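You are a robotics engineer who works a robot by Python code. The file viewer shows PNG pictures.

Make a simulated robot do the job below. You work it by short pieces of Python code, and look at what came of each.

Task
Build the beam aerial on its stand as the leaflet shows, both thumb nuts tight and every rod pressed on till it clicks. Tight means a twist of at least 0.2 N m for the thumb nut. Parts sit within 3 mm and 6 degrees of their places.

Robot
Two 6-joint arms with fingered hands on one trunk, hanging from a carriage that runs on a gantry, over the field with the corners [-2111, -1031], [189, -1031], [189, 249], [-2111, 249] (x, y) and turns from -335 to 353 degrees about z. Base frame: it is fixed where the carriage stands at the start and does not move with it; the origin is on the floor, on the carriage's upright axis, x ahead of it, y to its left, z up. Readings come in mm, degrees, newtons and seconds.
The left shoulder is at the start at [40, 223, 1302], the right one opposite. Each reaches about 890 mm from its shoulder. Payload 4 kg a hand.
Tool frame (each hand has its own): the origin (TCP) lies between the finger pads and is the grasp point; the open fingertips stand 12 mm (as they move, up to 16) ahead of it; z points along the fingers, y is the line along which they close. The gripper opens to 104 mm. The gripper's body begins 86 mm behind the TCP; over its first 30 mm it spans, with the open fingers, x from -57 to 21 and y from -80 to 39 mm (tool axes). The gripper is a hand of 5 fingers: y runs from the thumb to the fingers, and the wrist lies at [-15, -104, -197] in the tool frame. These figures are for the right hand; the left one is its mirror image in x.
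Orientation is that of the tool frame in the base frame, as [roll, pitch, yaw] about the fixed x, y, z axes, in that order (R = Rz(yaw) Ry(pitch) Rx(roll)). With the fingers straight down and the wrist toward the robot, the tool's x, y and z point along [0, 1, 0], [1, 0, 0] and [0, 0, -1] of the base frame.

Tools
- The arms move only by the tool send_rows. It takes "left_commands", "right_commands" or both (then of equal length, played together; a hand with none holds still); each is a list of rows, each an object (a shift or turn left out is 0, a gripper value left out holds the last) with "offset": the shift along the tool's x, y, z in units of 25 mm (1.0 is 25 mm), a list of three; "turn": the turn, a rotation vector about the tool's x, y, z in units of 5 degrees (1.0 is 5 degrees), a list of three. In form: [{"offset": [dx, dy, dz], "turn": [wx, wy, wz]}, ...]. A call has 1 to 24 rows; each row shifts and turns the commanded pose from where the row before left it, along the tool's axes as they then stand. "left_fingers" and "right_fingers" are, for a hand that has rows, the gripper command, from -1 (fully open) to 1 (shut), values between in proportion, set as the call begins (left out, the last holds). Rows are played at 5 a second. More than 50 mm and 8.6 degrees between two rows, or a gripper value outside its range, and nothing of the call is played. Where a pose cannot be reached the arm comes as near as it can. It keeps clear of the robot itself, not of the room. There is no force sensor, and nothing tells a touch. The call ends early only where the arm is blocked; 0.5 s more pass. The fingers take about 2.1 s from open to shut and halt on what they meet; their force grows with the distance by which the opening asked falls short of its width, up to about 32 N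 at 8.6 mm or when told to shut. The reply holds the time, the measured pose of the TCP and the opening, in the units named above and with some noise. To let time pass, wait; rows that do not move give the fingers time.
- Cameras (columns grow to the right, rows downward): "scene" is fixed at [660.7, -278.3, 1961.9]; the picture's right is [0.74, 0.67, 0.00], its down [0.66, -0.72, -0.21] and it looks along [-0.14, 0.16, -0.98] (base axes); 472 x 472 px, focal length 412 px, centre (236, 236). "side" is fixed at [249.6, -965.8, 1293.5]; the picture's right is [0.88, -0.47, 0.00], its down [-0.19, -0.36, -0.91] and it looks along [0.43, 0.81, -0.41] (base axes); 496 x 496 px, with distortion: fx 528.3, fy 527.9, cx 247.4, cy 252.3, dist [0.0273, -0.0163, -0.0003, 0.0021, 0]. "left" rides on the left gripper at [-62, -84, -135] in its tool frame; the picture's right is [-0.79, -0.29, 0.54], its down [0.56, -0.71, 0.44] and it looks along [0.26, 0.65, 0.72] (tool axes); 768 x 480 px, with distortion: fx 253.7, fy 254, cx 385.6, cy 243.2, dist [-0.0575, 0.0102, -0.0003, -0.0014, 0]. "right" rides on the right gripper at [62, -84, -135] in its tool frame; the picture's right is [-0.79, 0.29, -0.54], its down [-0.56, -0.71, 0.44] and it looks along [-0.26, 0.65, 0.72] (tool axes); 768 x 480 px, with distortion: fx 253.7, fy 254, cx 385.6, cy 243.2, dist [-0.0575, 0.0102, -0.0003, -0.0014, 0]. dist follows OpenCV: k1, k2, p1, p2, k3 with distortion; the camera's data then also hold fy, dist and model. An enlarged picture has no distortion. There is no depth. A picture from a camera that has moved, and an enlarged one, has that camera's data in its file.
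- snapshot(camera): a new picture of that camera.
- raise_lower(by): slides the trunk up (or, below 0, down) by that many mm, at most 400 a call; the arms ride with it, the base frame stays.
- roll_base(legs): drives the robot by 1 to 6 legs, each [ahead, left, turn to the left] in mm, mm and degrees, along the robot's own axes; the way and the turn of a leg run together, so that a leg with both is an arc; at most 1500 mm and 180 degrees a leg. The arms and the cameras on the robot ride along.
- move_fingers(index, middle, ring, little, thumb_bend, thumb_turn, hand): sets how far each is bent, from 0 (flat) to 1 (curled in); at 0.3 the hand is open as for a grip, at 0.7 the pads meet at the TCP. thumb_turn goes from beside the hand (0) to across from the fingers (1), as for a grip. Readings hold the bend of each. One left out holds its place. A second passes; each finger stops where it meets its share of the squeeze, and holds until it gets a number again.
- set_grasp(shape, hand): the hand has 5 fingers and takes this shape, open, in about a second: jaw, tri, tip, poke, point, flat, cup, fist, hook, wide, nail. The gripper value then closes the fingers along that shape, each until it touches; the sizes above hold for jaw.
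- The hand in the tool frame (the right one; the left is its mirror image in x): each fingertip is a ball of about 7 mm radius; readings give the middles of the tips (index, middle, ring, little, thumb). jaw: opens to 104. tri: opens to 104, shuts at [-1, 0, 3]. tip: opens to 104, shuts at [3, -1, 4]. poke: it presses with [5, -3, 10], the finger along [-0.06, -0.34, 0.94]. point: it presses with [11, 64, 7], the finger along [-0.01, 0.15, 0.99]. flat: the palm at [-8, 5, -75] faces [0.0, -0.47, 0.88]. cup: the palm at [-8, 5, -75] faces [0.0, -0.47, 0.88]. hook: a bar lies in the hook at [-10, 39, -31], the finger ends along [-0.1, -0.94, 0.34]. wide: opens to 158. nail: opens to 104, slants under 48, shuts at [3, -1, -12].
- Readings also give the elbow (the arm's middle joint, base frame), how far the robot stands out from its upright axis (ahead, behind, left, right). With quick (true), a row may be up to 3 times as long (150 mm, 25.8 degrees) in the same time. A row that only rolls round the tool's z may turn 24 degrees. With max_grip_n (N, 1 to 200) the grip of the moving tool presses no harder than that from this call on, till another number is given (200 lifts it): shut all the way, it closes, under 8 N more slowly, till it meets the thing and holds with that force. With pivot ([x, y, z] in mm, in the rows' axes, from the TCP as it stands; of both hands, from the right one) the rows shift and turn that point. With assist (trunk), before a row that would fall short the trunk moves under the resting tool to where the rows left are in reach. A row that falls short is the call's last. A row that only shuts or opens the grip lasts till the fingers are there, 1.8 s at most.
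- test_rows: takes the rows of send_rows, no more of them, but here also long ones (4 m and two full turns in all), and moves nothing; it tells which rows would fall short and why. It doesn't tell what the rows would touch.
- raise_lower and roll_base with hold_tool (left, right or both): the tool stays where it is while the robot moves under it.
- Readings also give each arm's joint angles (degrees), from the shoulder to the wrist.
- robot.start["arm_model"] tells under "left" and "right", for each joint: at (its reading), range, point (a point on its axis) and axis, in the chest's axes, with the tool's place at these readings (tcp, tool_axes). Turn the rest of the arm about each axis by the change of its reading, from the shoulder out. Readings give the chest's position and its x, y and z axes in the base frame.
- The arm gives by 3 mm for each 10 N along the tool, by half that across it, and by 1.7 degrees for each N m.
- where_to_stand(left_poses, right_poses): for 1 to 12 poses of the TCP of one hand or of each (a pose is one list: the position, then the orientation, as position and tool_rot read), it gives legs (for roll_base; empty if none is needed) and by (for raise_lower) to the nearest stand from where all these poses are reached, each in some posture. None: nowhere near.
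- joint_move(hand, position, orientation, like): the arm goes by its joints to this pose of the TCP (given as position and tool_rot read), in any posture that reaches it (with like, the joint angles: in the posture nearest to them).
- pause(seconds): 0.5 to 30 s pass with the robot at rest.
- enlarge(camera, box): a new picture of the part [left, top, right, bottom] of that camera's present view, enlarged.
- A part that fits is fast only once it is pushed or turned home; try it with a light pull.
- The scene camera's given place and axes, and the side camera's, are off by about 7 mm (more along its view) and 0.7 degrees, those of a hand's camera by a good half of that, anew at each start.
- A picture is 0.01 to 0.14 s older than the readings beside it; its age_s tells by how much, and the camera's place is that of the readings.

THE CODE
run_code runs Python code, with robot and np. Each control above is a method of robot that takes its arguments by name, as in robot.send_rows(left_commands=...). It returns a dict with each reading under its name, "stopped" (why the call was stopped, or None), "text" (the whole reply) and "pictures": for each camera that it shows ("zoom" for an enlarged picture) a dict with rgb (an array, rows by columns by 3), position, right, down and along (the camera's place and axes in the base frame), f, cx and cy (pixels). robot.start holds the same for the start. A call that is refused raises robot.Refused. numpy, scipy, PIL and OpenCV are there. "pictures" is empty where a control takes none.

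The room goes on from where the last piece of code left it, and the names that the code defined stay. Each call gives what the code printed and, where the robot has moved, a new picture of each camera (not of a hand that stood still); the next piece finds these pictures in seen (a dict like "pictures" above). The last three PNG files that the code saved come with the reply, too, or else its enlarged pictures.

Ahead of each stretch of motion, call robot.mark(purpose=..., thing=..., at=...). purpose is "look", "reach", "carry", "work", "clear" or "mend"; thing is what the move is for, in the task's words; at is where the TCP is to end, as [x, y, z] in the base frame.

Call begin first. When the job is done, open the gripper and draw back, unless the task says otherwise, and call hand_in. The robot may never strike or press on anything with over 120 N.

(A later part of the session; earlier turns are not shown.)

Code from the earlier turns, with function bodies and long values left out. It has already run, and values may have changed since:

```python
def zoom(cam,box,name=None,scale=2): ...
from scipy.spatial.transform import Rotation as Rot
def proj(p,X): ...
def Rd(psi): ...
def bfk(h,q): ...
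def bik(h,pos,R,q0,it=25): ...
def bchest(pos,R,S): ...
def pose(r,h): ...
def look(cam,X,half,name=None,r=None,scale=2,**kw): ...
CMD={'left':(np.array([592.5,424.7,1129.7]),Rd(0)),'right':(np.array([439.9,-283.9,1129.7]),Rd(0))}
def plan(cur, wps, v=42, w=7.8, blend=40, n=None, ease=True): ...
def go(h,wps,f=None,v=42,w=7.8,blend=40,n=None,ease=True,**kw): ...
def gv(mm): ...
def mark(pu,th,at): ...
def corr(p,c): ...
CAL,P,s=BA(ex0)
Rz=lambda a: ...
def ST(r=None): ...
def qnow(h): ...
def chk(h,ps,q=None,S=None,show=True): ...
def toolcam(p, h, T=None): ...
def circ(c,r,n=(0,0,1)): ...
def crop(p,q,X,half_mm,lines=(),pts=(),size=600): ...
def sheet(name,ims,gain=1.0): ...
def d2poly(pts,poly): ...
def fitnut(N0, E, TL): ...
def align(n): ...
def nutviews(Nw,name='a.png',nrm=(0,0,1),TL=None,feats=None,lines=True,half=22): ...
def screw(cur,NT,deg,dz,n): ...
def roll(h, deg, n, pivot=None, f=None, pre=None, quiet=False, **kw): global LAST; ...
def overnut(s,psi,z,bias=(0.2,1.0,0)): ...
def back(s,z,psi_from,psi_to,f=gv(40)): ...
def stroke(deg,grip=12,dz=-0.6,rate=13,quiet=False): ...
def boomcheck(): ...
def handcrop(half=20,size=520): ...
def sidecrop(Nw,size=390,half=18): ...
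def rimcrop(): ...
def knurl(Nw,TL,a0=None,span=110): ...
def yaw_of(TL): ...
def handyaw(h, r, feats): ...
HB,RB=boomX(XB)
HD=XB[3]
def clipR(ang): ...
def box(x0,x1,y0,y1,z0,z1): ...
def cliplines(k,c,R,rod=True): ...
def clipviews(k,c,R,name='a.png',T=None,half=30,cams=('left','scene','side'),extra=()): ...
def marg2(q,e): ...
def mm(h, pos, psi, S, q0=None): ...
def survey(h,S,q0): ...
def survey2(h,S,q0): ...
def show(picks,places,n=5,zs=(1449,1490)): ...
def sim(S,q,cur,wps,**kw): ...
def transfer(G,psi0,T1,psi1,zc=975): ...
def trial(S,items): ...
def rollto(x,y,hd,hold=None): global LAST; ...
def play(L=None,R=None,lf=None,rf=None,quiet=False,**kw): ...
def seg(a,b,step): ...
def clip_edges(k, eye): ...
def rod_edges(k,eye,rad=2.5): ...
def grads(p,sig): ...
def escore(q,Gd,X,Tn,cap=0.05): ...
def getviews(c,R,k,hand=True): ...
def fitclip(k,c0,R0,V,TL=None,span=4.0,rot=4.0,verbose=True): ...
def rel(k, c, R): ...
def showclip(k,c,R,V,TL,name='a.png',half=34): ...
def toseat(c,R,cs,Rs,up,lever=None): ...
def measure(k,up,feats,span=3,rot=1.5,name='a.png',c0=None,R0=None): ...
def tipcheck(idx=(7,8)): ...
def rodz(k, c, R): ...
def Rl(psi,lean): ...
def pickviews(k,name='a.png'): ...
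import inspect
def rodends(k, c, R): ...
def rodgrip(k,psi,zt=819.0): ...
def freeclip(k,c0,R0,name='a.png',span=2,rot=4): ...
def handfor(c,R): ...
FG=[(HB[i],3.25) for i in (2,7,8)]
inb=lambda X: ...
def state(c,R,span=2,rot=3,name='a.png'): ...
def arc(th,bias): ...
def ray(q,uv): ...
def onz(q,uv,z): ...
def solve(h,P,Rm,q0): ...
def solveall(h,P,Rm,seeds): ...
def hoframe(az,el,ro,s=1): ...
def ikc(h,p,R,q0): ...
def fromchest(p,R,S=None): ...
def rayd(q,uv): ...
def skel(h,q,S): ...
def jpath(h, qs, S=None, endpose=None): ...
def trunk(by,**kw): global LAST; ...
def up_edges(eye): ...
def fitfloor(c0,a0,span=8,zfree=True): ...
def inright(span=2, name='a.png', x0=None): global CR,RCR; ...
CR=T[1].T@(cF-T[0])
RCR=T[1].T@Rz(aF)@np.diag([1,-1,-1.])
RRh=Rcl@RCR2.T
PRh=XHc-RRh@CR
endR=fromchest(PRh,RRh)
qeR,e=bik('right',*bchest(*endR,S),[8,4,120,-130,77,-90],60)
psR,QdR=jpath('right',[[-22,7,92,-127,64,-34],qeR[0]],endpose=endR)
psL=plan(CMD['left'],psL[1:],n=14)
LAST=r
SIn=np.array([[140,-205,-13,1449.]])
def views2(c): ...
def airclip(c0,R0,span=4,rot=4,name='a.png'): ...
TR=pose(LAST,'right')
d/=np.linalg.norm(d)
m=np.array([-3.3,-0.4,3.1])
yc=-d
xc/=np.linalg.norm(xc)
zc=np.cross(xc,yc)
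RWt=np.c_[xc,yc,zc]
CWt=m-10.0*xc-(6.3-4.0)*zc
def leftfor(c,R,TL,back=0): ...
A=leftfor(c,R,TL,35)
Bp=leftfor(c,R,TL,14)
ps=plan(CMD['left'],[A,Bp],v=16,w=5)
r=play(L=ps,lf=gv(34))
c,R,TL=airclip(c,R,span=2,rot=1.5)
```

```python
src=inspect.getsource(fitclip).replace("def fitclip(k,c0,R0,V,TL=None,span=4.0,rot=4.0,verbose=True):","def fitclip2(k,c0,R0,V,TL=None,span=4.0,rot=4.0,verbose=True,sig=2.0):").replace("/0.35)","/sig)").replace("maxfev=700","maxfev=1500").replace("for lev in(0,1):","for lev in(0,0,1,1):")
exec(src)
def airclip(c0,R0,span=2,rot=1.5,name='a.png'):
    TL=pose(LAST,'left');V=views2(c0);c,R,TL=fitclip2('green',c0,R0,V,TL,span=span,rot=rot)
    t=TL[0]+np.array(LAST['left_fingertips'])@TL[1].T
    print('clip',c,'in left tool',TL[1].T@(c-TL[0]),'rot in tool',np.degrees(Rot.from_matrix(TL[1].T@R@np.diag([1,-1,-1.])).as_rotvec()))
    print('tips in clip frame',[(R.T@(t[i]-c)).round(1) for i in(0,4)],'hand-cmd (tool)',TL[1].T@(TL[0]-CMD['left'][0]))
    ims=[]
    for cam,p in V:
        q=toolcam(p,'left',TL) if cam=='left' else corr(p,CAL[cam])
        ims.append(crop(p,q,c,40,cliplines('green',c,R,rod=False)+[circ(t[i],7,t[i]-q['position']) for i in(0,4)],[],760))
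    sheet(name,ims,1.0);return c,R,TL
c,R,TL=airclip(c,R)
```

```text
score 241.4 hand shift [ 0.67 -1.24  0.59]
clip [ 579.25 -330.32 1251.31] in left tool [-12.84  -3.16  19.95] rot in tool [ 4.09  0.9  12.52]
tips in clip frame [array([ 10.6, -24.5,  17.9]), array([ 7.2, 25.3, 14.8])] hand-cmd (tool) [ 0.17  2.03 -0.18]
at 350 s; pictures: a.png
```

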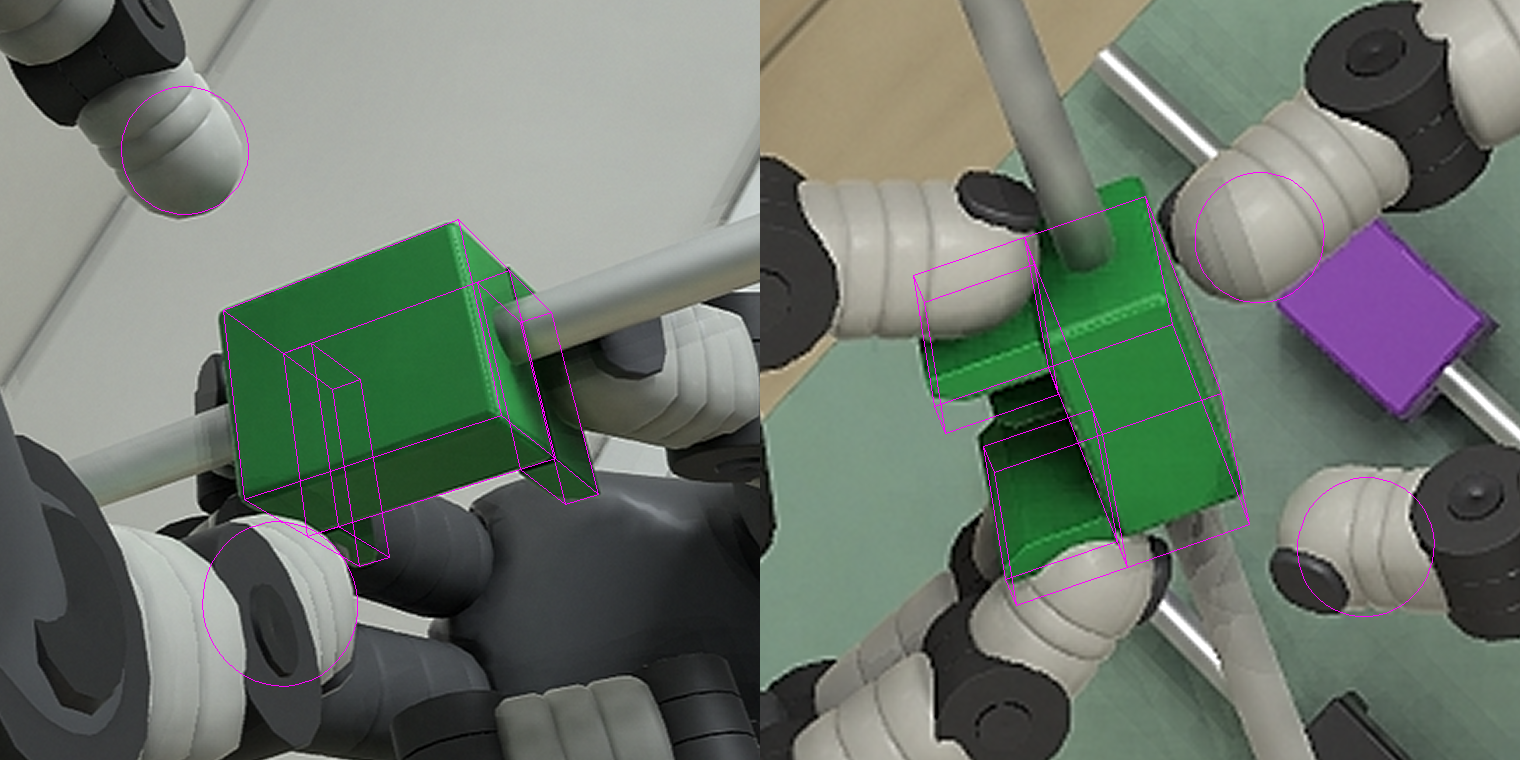

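```python
V=views2(c);ql=toolcam(V[0][1],'left',TL);qs_=corr(V[1][1],CAL['scene']);t=TL[0]+np.array(LAST['left_fingertips'])@TL[1].T
for nm,i,dl,ds in(('index',0,(-7,7),(-21+7,-10+28)),('thumb',4,(-8,-2),(-15+7,-7+28))):
    A=[];b=[]
    for q_,dd in((ql,dl),(qs_,ds)):
        s_=q_['f']/((c-q_['position'])@q_['along'])
        J=np.array([(proj(q_,t[i]+R[:,j]*0.1)-proj(q_,t[i]))/0.1/s_ for j in range(3)]).T;A.append(J);b+=list(np.array(dd)/9.5)
    A=np.vstack(A);x,res,_,_=np.linalg.lstsq(A,np.array(b),rcond=None);print(nm,'shift',x.round(1),'res',(A@x-b).round(2),'->',(R.T@(t[i]-c)+x).round(1))
```

```text
index shift [ 1.6 -0.5 -1.7] res [0.32 0.17 0.3  0.16] -> [ 12.2 -24.9  16.2]
thumb shift [ 1.6 -1.  -1.5] res [-0.01 -0.01 -0.01 -0.01] -> [ 8.8 24.3 13.3]
at 350 s; pictures: 1218_zoom.png, 1220_zoom.png
```

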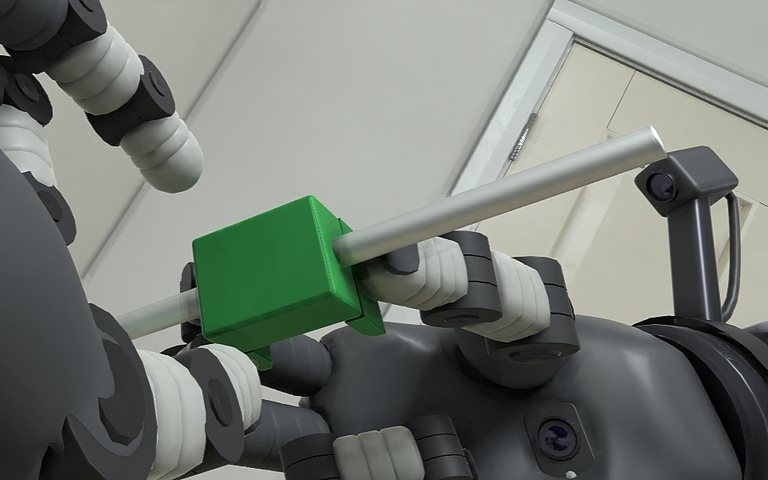

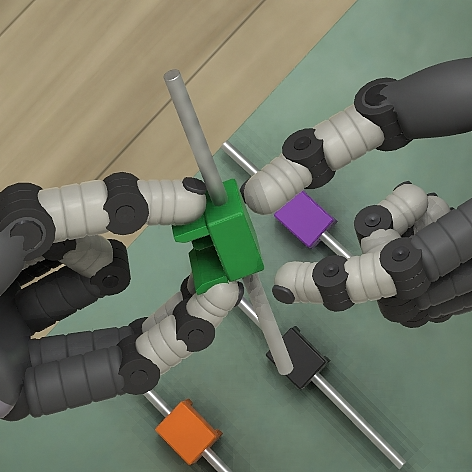

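```python
p0,R0=CMD['left'];Gp=p0+R@[-0.8,0.3,-12.9]
mark('mend','green rod',Gp)
r=go('left',[(Gp,R0)],v=6)
def airclip(c0,R0,span=2,rot=1.5,name='a.png'):
    TL=pose(LAST,'left');V=views2(c0);c,R,TL=fitclip2('green',c0,R0,V[:1],TL,span=span,rot=rot,sig=0.05)
    t=TL[0]+np.array(LAST['left_fingertips'])@TL[1].T
    print('clip in left tool',TL[1].T@(c-TL[0]),'rot in tool',np.degrees(Rot.from_matrix(TL[1].T@R@np.diag([1,-1,-1.])).as_rotvec()))
    print('tips in clip frame',[(R.T@(t[i]-c)).round(1) for i in(0,4)],LAST['left_fingertips'][0],LAST['left_fingertips'][4])
    # scene overlay: slide the whole model in the picture until the clip fits
    p=V[1][1];q=corr(p,CAL['scene']);eye=R.T@(q['position']-c);Xc,Tc=clip_edges('green',eye);Xr,Tr=rod_edges('green',eye);X=np.vstack([Xc,Xr])@R.T;Tn=np.vstack([Tc,Tr])@R.T;Gd=grads(p,1.0)
    g=np.arange(-5,5.1,0.25);D=[a*q['right']+b*q['down'] for a in g for b in g];dd=D[int(np.argmax([escore(q,Gd,c+d_+X,Tn) for d_ in D]))];print('scene shift',dd.round(1))
    ql=toolcam(V[0][1],'left',TL)
    sheet(name,[crop(V[0][1],ql,c,40,cliplines('green',c,R,rod=False)+[circ(t[i],7,t[i]-ql['position']) for i in(0,4)],[],760),crop(p,q,c+dd,40,cliplines('green',c+dd,R,rod=False)+[circ(t[i]+dd,7,t[i]-q['position']) for i in(0,4)],[],760)],1.0)
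    return c,R,TL
c,R,TL=airclip(c,R,span=3,rot=1)
```

```text
left pos [ 589.  -326.8 1240.2] err [ 1.1   1.25 -0.23] rerr [0.05 0.01 0.2 ] gap 35.1 q [  7.  -1. 107. 106. -63. -11.]
stopped None t 351.7 chest [138.2, -210.0, 1447.6]
score 141.7 hand shift [-0. -0. -0.]
clip in left tool [-12.33  -2.23   6.  ] rot in tool [ 1.61 -1.65 13.69]
tips in clip frame [array([ 10.2, -24.6,   3.1]), array([ 5.8, 25.1,  2.3])] [-8.2, 24.2, 3.8] [-0.7, -25.2, 3.3]
scene shift [-2.4 -1.5  0.1]
at 352 s; pictures: scene, left, side, a.png
```

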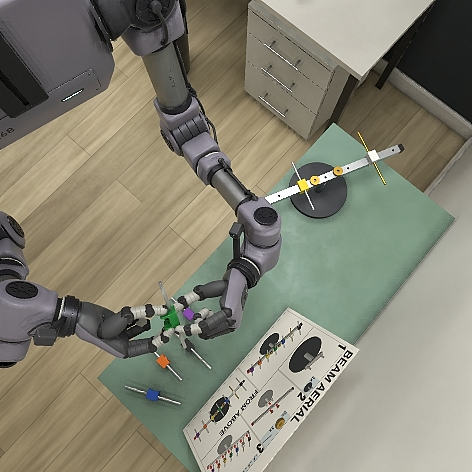

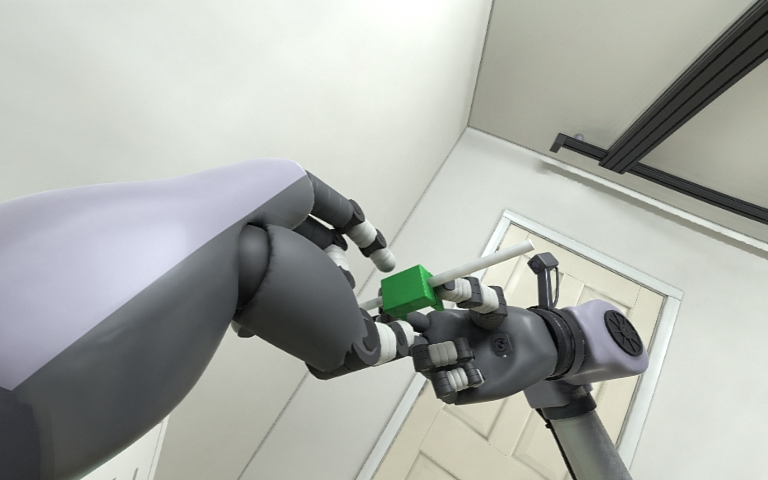

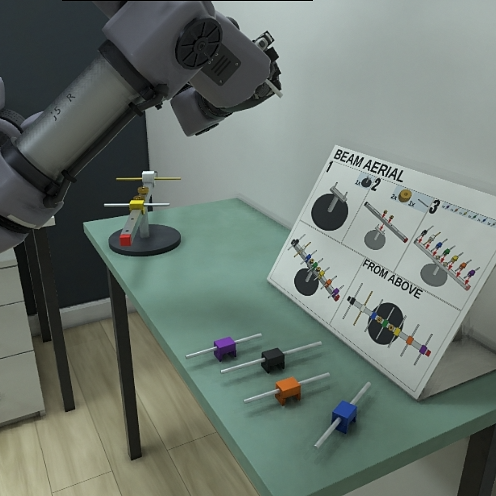

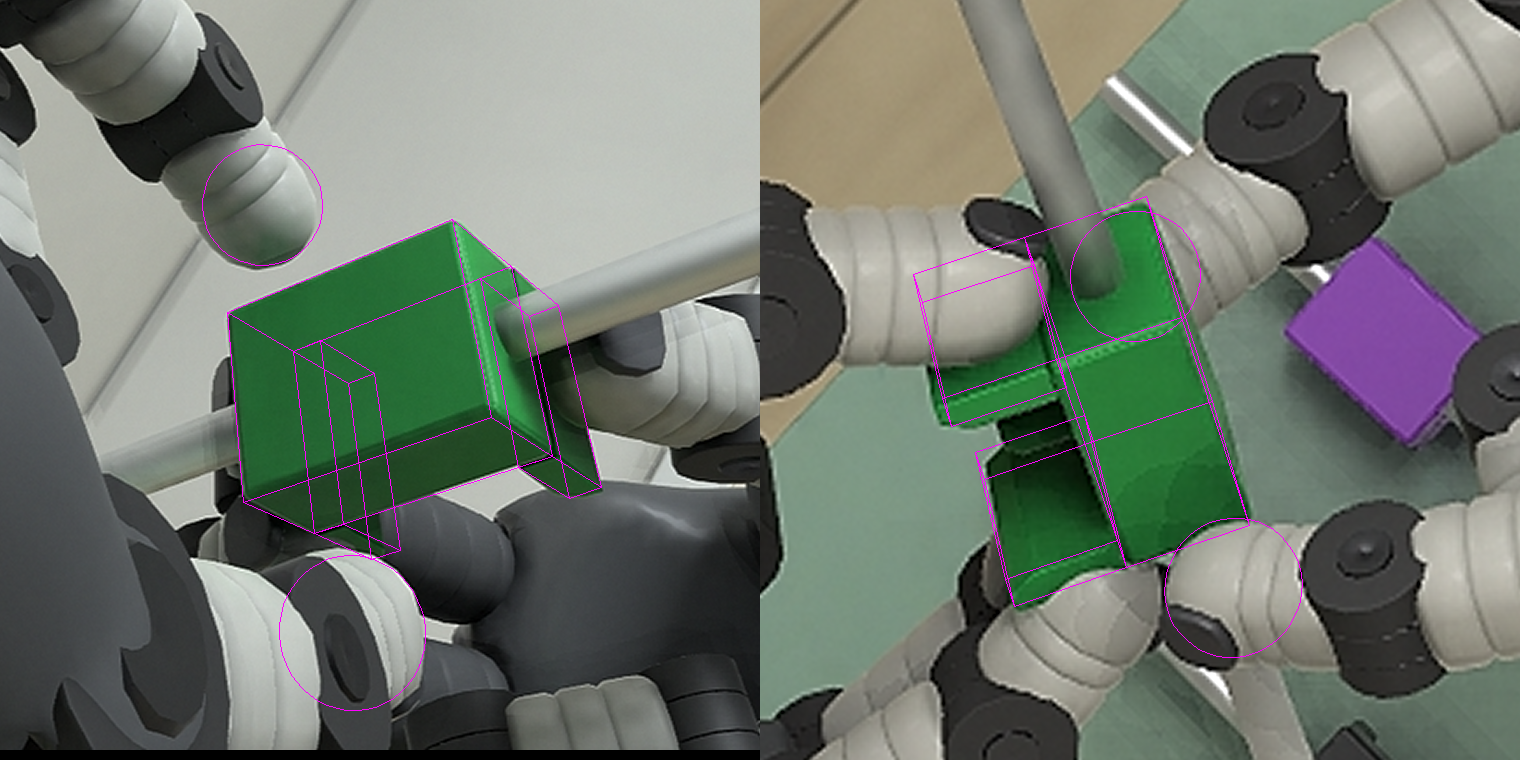

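```python
p0,R0=CMD['left'];Gp=p0+R@[0.8,0,-0.9]
r=play(L=[(Gp,R0)]*7,lf=1,max_grip_n=8)
c,R,TL=airclip(c,R,span=2,rot=1)
print(LAST['right_fingertips'],LAST['left_bend'],LAST['right_bend'])
```

```text
left pos [ 588.  -327.8 1240.2] err [0.04 1.37 0.21] rerr [0.05 0.01 0.2 ] gap 18.8 q [  7.  -1. 107. 106. -63. -11.]
stopped None t 353.6 chest [138.2, -210.0, 1447.6]
score 124.2 hand shift [-0. -0.  0.]
clip in left tool [-11.94  -1.62   4.61] rot in tool [ 2.57 -1.44 14.55]
tips in clip frame [array([  9.7, -15.9,   2. ]), array([ 8. , 17. ,  1.8])] [-6.5, 16.3, 3.6] [0.1, -16.0, 2.4]
scene shift [-2.2 -1.7  0. ]
[[7.0, 18.6, 3.4], [-9.9, 18.5, 3.0], [-27.3, -4.8, -64.6], [-43.3, -6.6, -70.2], [0.3, -21.0, 2.4]] [0.63, 0.98, 1.0, 1.0, 0.64, 1.0] [0.62, 0.62, 1.0, 1.0, 0.59, 1.0]
at 354 s; pictures: scene, left, side, a.png
```

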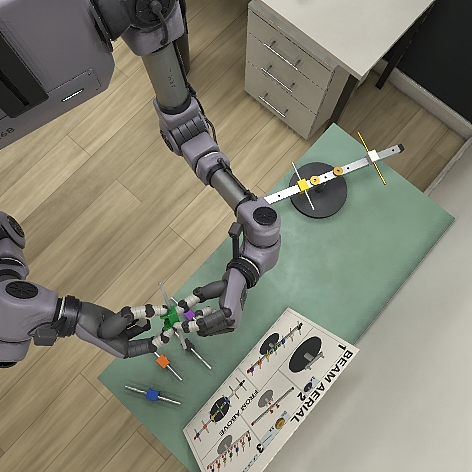

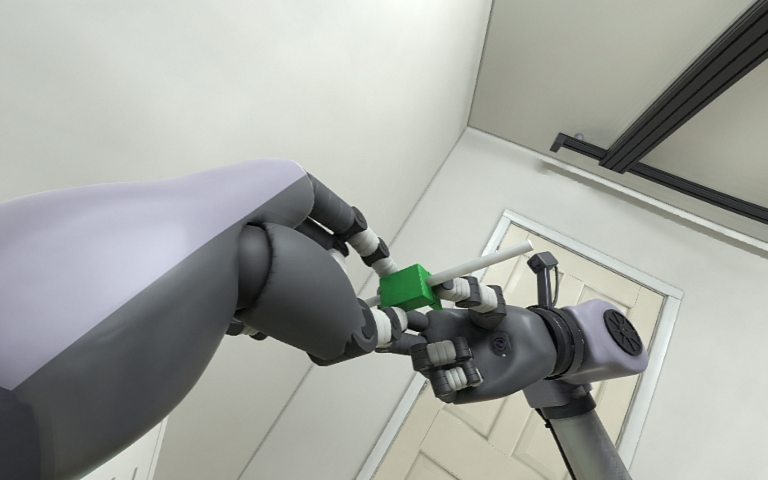

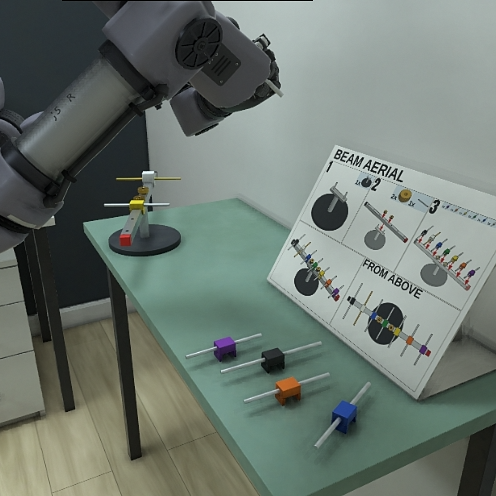

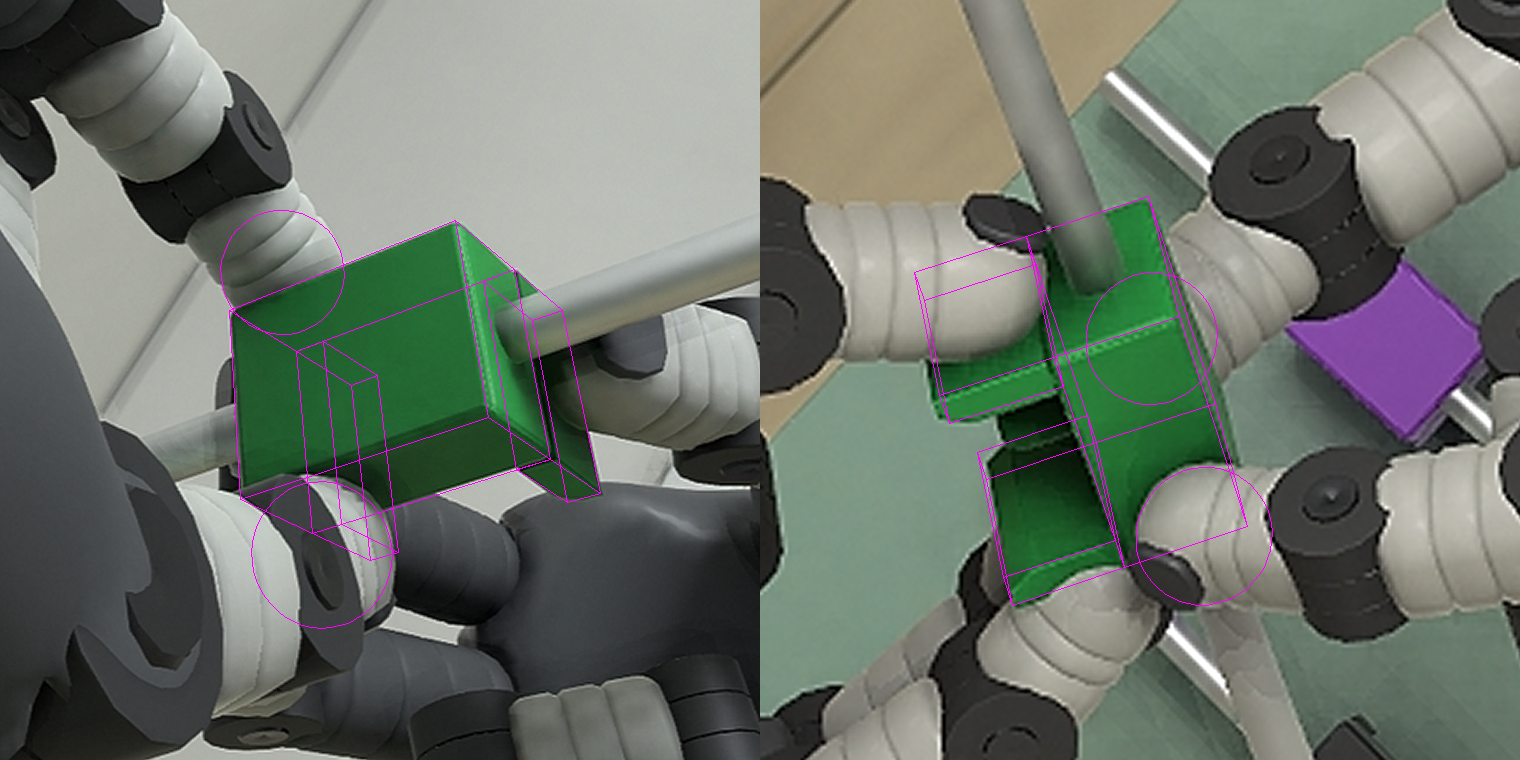

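```python
r=play(R=[CMD['right']]*8,rf=gv(33))
c,R,TL=airclip(c,R,span=2,rot=4)
print(LAST['right_fingertips'])
```

```text
right pos [ 574.1 -342.7 1250.6] err [0.3 0.1 0.1] rerr [-0.09 -0.18  0.1 ] gap 33.8 q [   5.    3.  127. -137.   79.  -87.]
stopped None t 356.1 chest [138.2, -210.0, 1447.6]
score 127.0 hand shift [-0.  0. -0.]
clip in left tool [-11.69  -1.78   4.71] rot in tool [ 1.72 -1.36 16.16]
tips in clip frame [array([ 10. , -15.9,   1.8]), array([ 7.7, 16.3,  1.4])] [-6.5, 16.3, 3.6] [0.3, -15.2, 3.1]
scene shift [-2.2 -2.  -0. ]
[[7.4, 23.1, 4.4], [-10.3, 23.2, 5.0], [-26.7, -7.8, -55.9], [-41.1, -10.3, -61.8], [-0.8, -24.7, 2.8]]
at 356 s; pictures: scene, right, side, a.png
```

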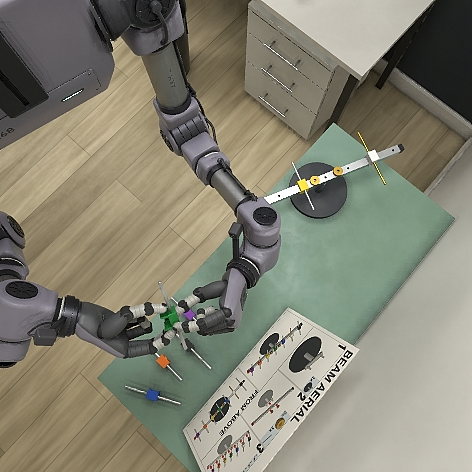

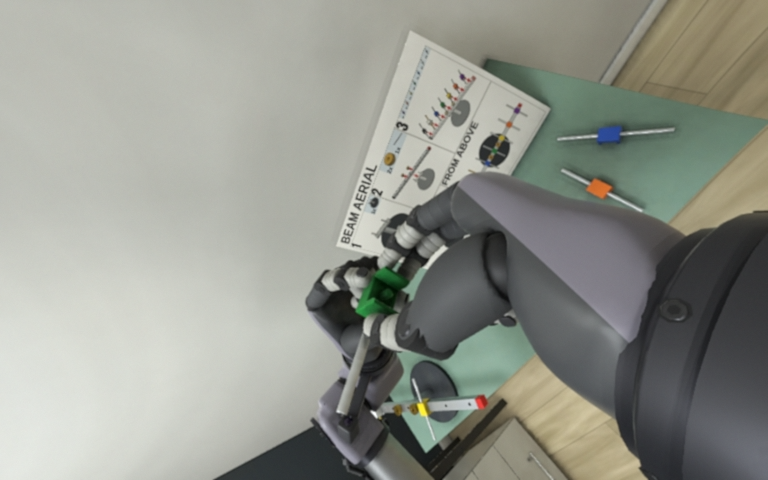

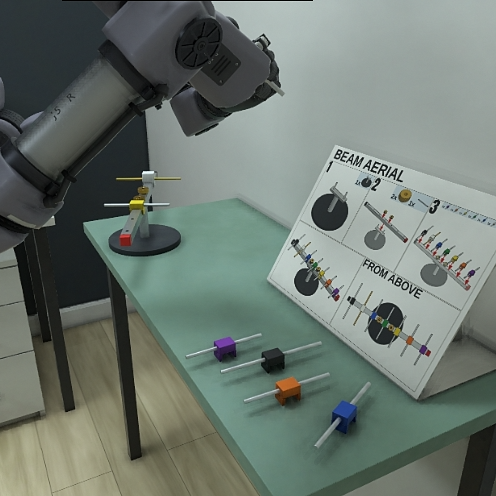

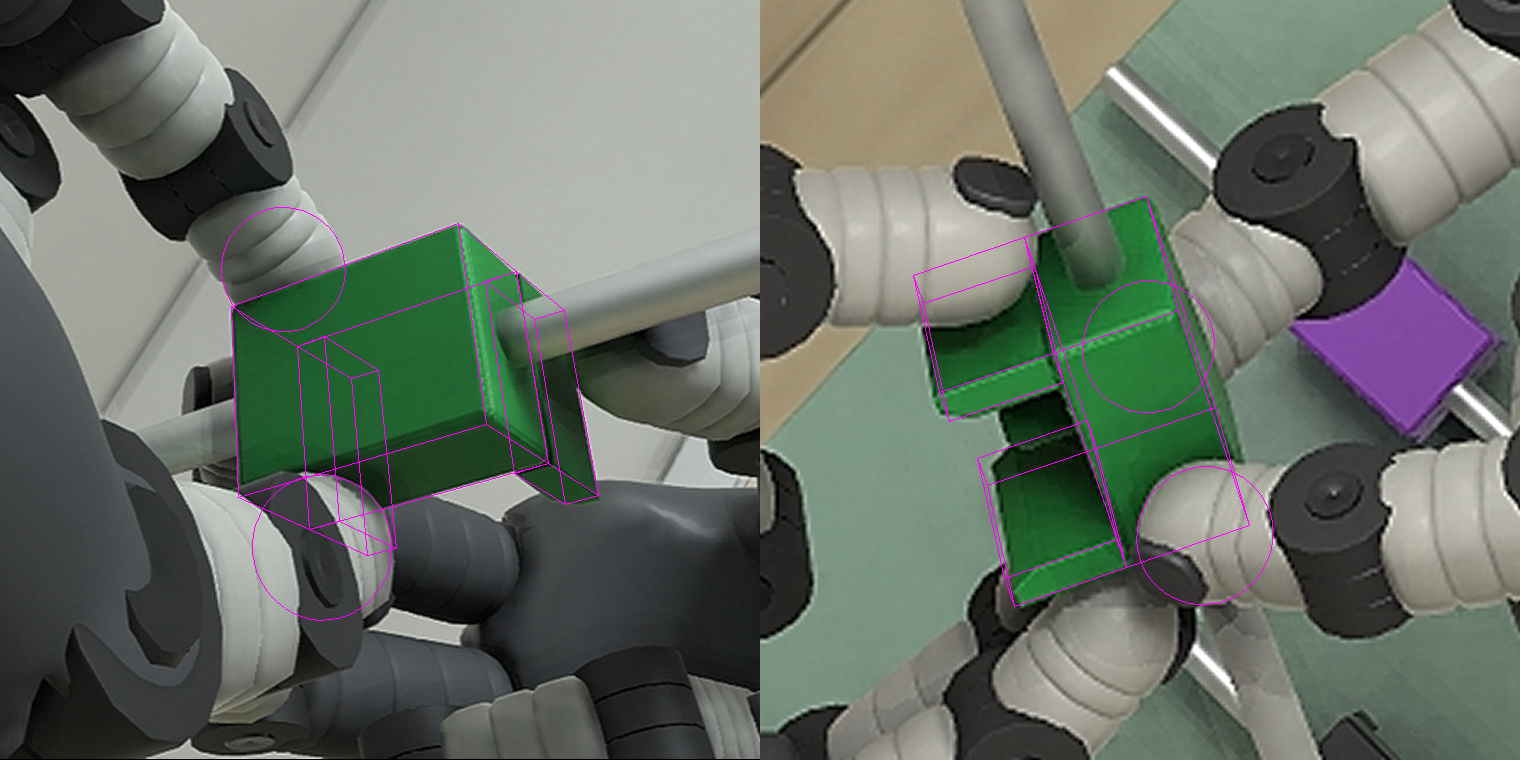

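```python
Rch=TL[1].T@R;lev=TL[1].T@(c-TL[0]);S=ST()
ch=HB[4]+[0,0,7+19];Ph,Rh=handfor(ch,Rz(HD-90))
p0,R0=CMD['left'];back_=(p0+R[:,2]*45,R0)
qb,_=bik('left',*bchest(*back_,S),qnow('left'),40);qa,e=bik('left',*bchest(Ph+[0,0,60],Rh,S),[6,42,75,76,-99,-111],60);qh,e2=bik('left',*bchest(Ph-[0,0,20],Rh,S),qa[0],60)
print(qb.round(),qa.round(),e,qh.round(),e2)
psL,Qd=jpath('left',[qb[0],qa[0]],endpose=(Ph+[0,0,60],Rh))
psL=psL[:-2]+plan(psL[-3],[(Ph+[0,0,55],Rh),(Ph,Rh)],v=[30,16],blend=25)
QL,E=chk('left',psL)
for p,R_ in psL[::2]:
    cc=p+R_@lev;Rc_=R_@Rch;print(cc.round(),[(cc+Rc_@[s_*74,0,0]).round() for s_ in(-1,1)])
pr0,Rr0=CMD['right'];qrb,_=bik('right',*bchest(pr0-Rr0[:,2]*40,Rr0,S),qnow('right'),40)
psR,Qd=jpath('right',[qrb[0],[31,46,127,-131,109,-153]]);QR,E=chk('right',psR)
print([(Rr0.T@(p-pr0)).round(1).tolist() for p,_ in psR[:3]],[(R.T@(p-p0)).round(1).tolist() for p,_ in psL[:3]],len(psL),len(psR))
```

```text
[[  9.   7. 103. 115. -62. -13.]] [[ -8.  63.  90. 102. -80. -91.]] [0.02] [[  -0.   49.   77.   88.  -85. -100.]] [0.01]
left 21 rows; max err 0.0 min margin [59. 22. 38. 50. 31. 75.] min|J6| 62.0 max step 6.0 end [ -2.  52.  81.  92. -84. -97.]
[ 582. -323. 1271.] [array([ 535., -287., 1315.]), array([ 629., -358., 1227.])]
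[ 606. -273. 1216.] [array([ 555., -247., 1262.]), array([ 657., -299., 1169.])]
[ 607. -227. 1151.] [array([ 548., -212., 1193.]), array([ 666., -242., 1109.])]
[ 605. -171. 1094.] [array([ 539., -164., 1128.]), array([ 670., -178., 1061.])]
[ 600. -104. 1047.] [array([ 530., -100., 1071.]), array([ 671., -109., 1024.])]
[ 595.  -27. 1012.] [array([ 522.,  -20., 1025.]), array([667., -34., 999.])]
[590.  51. 993.] [array([517.,  65., 998.]), array([662.,  37., 988.])]
[586. 133. 989.] [array([516., 158., 990.]), array([656., 109., 989.])]
[585. 178. 984.] [array([518., 210., 984.]), array([651., 146., 984.])]
[584. 184. 955.] [array([518., 216., 955.]), array([651., 152., 955.])]
[584. 184. 935.] [array([518., 216., 935.]), array([651., 152., 935.])]
right 16 rows; max err 0.0 min margin [70. 29. 17. 31.  6. 19.] min|J6| 73.0 max step 11.0 end [  31.   46.  127. -131.  109. -153.]
[[10.0, -9.3, -4.8], [2.1, -1.2, -38.9], [-2.7, 9.1, -54.5]] [[-14.3, -17.3, 4.1], [-2.9, -4.2, 38.5], [13.9, 23.2, 65.9]] 21 16
at 356 s; pictures: none, as the robot has not moved
```

```python
def jseg(h,start,q0,q1,end=None,n=12):
    S=ST();Rw=Rz(S[0,2]);f=np.linspace(0,1,n+1);Qd=np.array(q0)+np.outer(f,np.array(q1)-q0);p,R,_,_=bfk(h,Qd);p=S[0,[0,1,3]]+p@Rw.T;R=Rw@R
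    d0=start[0]-p[0];w0=Rot.from_matrix(start[1]@R[0].T).as_rotvec();d1=np.zeros(3) if end is None else end[0]-p[-1];w1=np.zeros(3) if end is None else Rot.from_matrix(end[1]@R[-1].T).as_rotvec()
    p=p+np.outer(1-f,d0)+np.outer(f,d1);R=Rot.from_rotvec(np.outer(1-f,w0)+np.outer(f,w1)).as_matrix()@R
    return [(p[i],R[i]) for i in range(1,n+1)]
mid=jseg('left',back_,qb[0],qa[0],(Ph+[0,0,60],Rh),n=8)
psL=plan(CMD['left'],[back_]+mid+[(Ph,Rh)],v=[16]+[42]*8+[18],blend=18);QL,E=chk('left',psL)
backR=(pr0-Rr0[:,2]*40,Rr0);midR=jseg('right',backR,qrb[0],np.array([31,46,127,-131,107,-153.]),n=6)
psR=plan(CMD['right'],[backR]+midR,v=[16]+[42]*6,blend=15);QR,E=chk('right',psR)
print([(Rr0.T@(p-pr0)).round(1).tolist() for p,_ in psR[:4]],[(R.T@(p-p0)).round(1).tolist() for p,_ in psL[:4]],len(psL),len(psR))
mark('mend','green rod',Ph)
r=play(L=psL,R=psR)
c,R,TL,cs,Rs=measure('green',19,FG,span=4,rot=3);print(LAST['left_fingertips'])
```

```text
left 21 rows; max err 0.0 min margin [59. 23. 38. 50. 31. 75.] min|J6| 62.0 max step 6.0 end [ -2.  52.  81.  92. -84. -97.]
right 17 rows; max err 0.0 min margin [70. 30. 17. 30.  8. 19.] min|J6| 73.0 max step 6.0 end [  31.   46.  127. -131.  107. -153.]
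[[0.0, -0.0, -8.7], [-0.0, 0.0, -24.5], [-0.2, 1.1, -40.0], [-0.6, 3.8, -47.9]] [[0.0, 0.0, 8.7], [0.0, 0.0, 24.4], [1.0, 2.2, 39.9], [10.4, 23.4, 61.2]] 21 17
left pos [597.4 179.9 939.1] err [ 1.85 -0.16 -1.19] rerr [0.11 0.08 0.01] gap 17.2 q [ -1.  51.  80.  91. -85. -98.]
right pos [ 502.6 -591.  1281.2] err [0.01 1.56 0.41] rerr [-0.25 -0.15 -0.26] gap 33.8 q [  31.   45.  128. -132.  108. -153.]
stopped None t 360.8 chest [138.2, -210.1, 1447.6]
score 377.8 hand shift [0.21 0.13 0.04]
green origin [ 1.39  0.96 16.47] peg tip [2.21 1.32] turn [ 1.31 -3.16  2.07]
in tool [-11.89  -1.85   5.59] hand-cmd [ 1.85  0.19 -1.67]
[[-6.5, 16.3, 3.6], [9.3, -2.8, -58.7], [26.6, -3.8, -65.8], [42.9, -6.6, -71.1], [-0.4, -15.8, 2.4]]
at 361 s; pictures: scene, right, left, side, a.png
```

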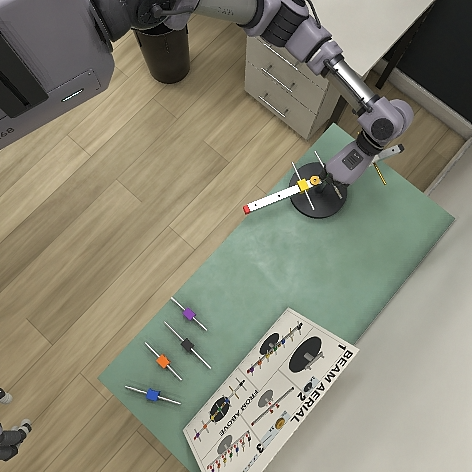

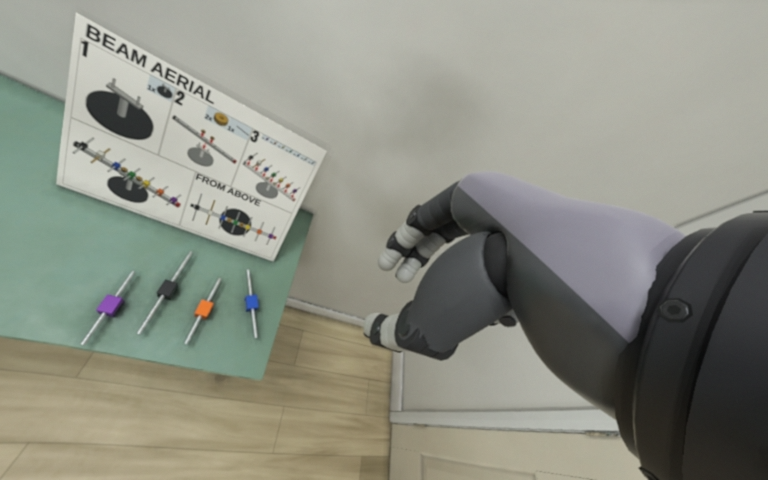

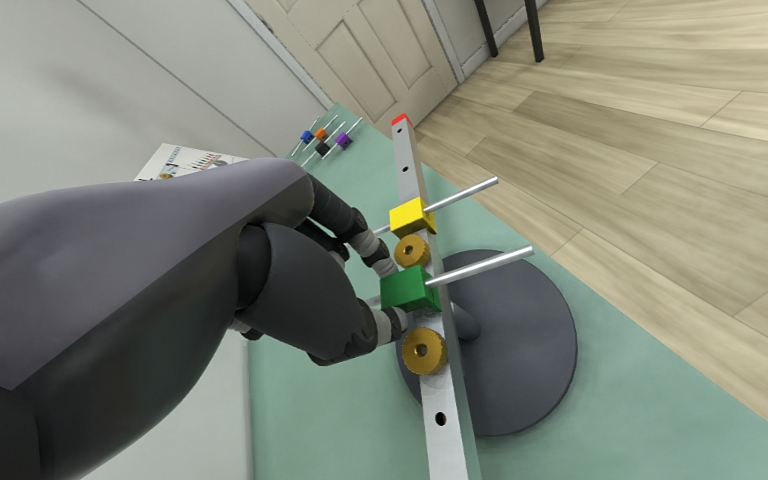

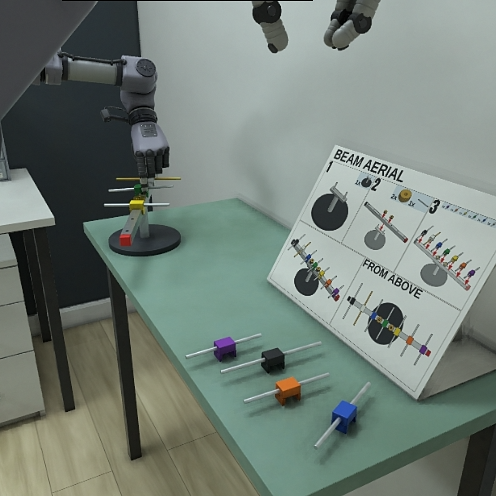

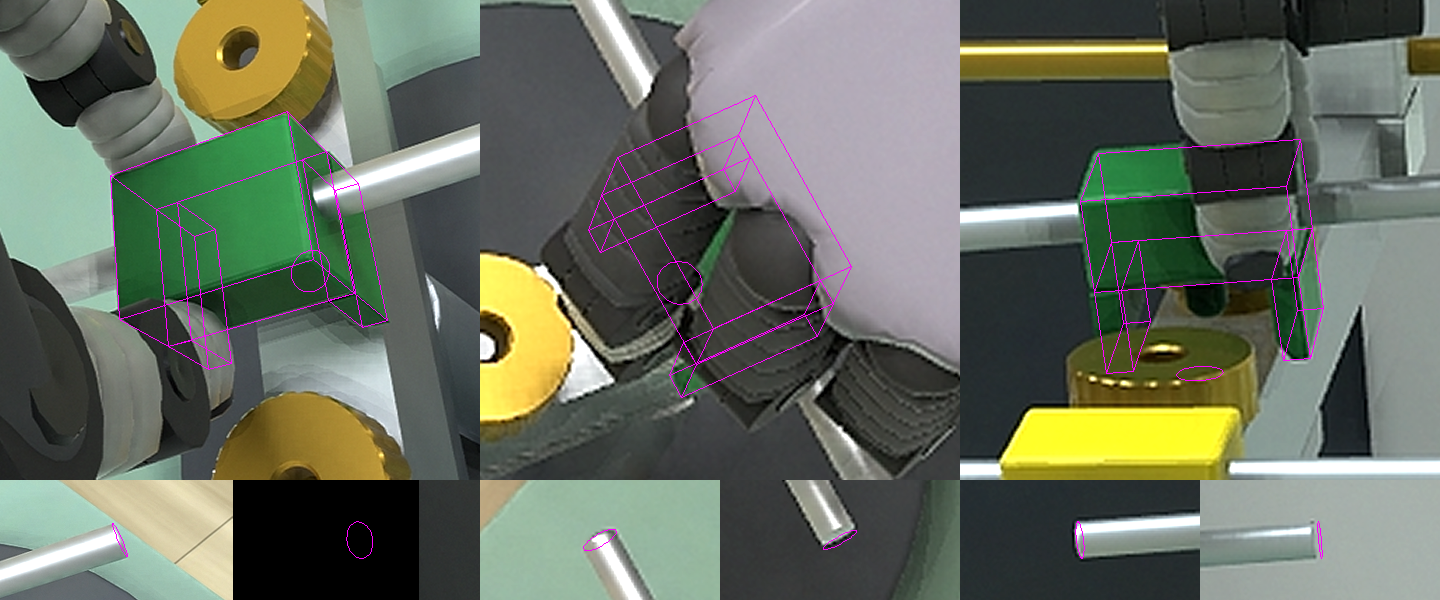

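```python
lev=TL[1].T@(c-TL[0])
A=toseat(c,R,cs,Rs,14,lever=lev);Bp=toseat(c,R,cs,Rs,9.8,lever=lev)
mark('carry','green rod',Bp[0])
r=play(L=[A,A,Bp])
c,R,TL,cs,Rs=measure('green',9.8,FG,span=2,rot=2)
t=TL[0]+np.array(LAST['left_fingertips'])@TL[1].T;print([inb(t[i]) for i in(0,4)])
```

```text
left pos [595.4 181.2 934.8] err [1.33 1.85 1.88] rerr [-0.12  0.24  0.1 ] gap 18.5 q [  3.  48.  75.  87. -92. -99.]
stopped None t 361.7 chest [138.2, -209.9, 1447.7]
score 387.3 hand shift [-0.09  0.06  0.08]
green origin [-2.19 -1.24 12.09] peg tip [-2.25 -1.04] turn [0.78 0.18 3.45]
in tool [-12.94  -1.63   4.97] hand-cmd [ 0.39  0.03 -0.06]
[array([  7.9, -16.1,  20.3]), array([ 5.6, 15.7, 19.6])]
at 362 s; pictures: scene, left, side, a.png
```

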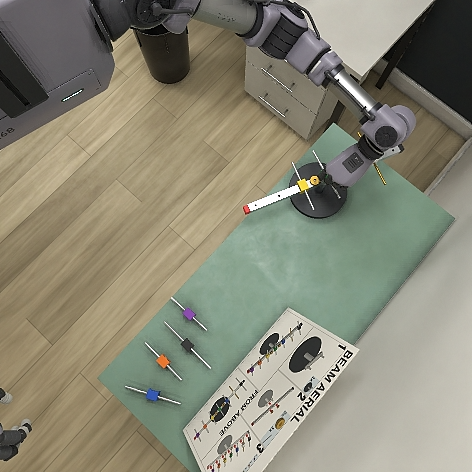

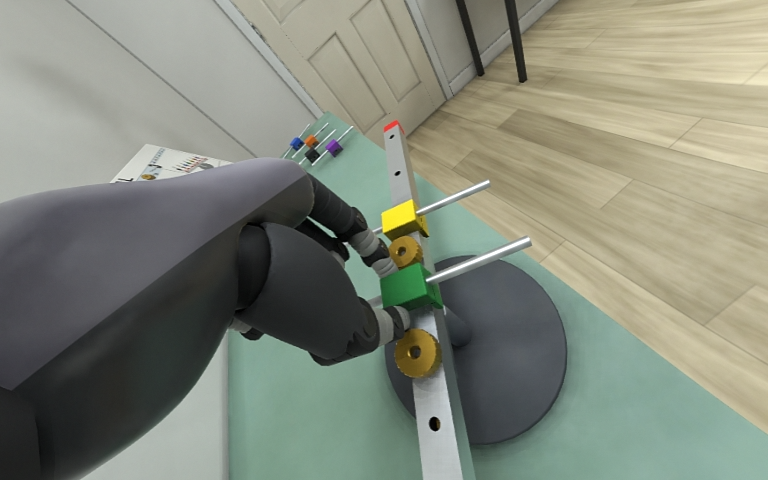

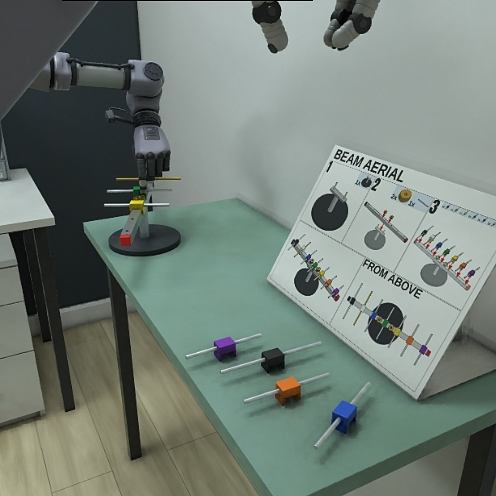

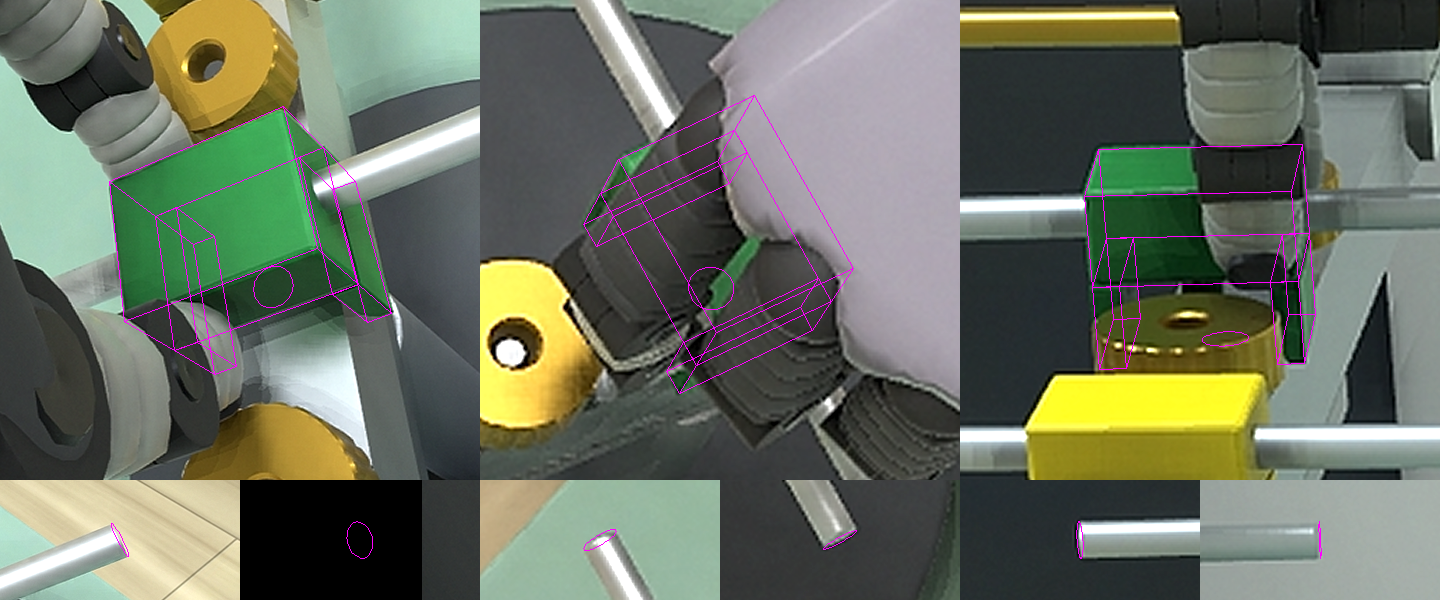

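```python
lev=TL[1].T@(c-TL[0])
A0=(CMD['left'][0]+[0,0,2.2],CMD['left'][1]);A=toseat(c,R,cs,Rs,14.3,lever=lev);Bp=toseat(c,R,cs,Rs,11.7,lever=lev)
mark('carry','green rod',Bp[0])
r=play(L=[A0,A,A,Bp])
c,R,TL,cs,Rs=measure('green',10,FG,span=2,rot=2)
t=TL[0]+np.array(LAST['left_fingertips'])@TL[1].T;print([inb(t[i]) for i in(0,4)])
```

```text
left pos [597.  179.4 932.7] err [0.66 0.56 0.15] rerr [ 0.04  0.01 -0.03] gap 18.4 q [   6.   47.   73.   85.  -95. -103.]
stopped None t 362.8 chest [138.2, -210.1, 1447.6]
score 381.8 hand shift [-0.24  0.21  0.06]
green origin [ 1.    0.53 10.91] peg tip [0.96 0.59] turn [ 0.21  0.15 -2.2 ]
in tool [-12.28  -1.8    5.21] hand-cmd [ 0.83  0.06 -0.53]
[array([  9.6, -15.2,  19.6]), array([10.1, 16.7, 18.8])]
at 363 s; pictures: scene, left, side, a.png
```

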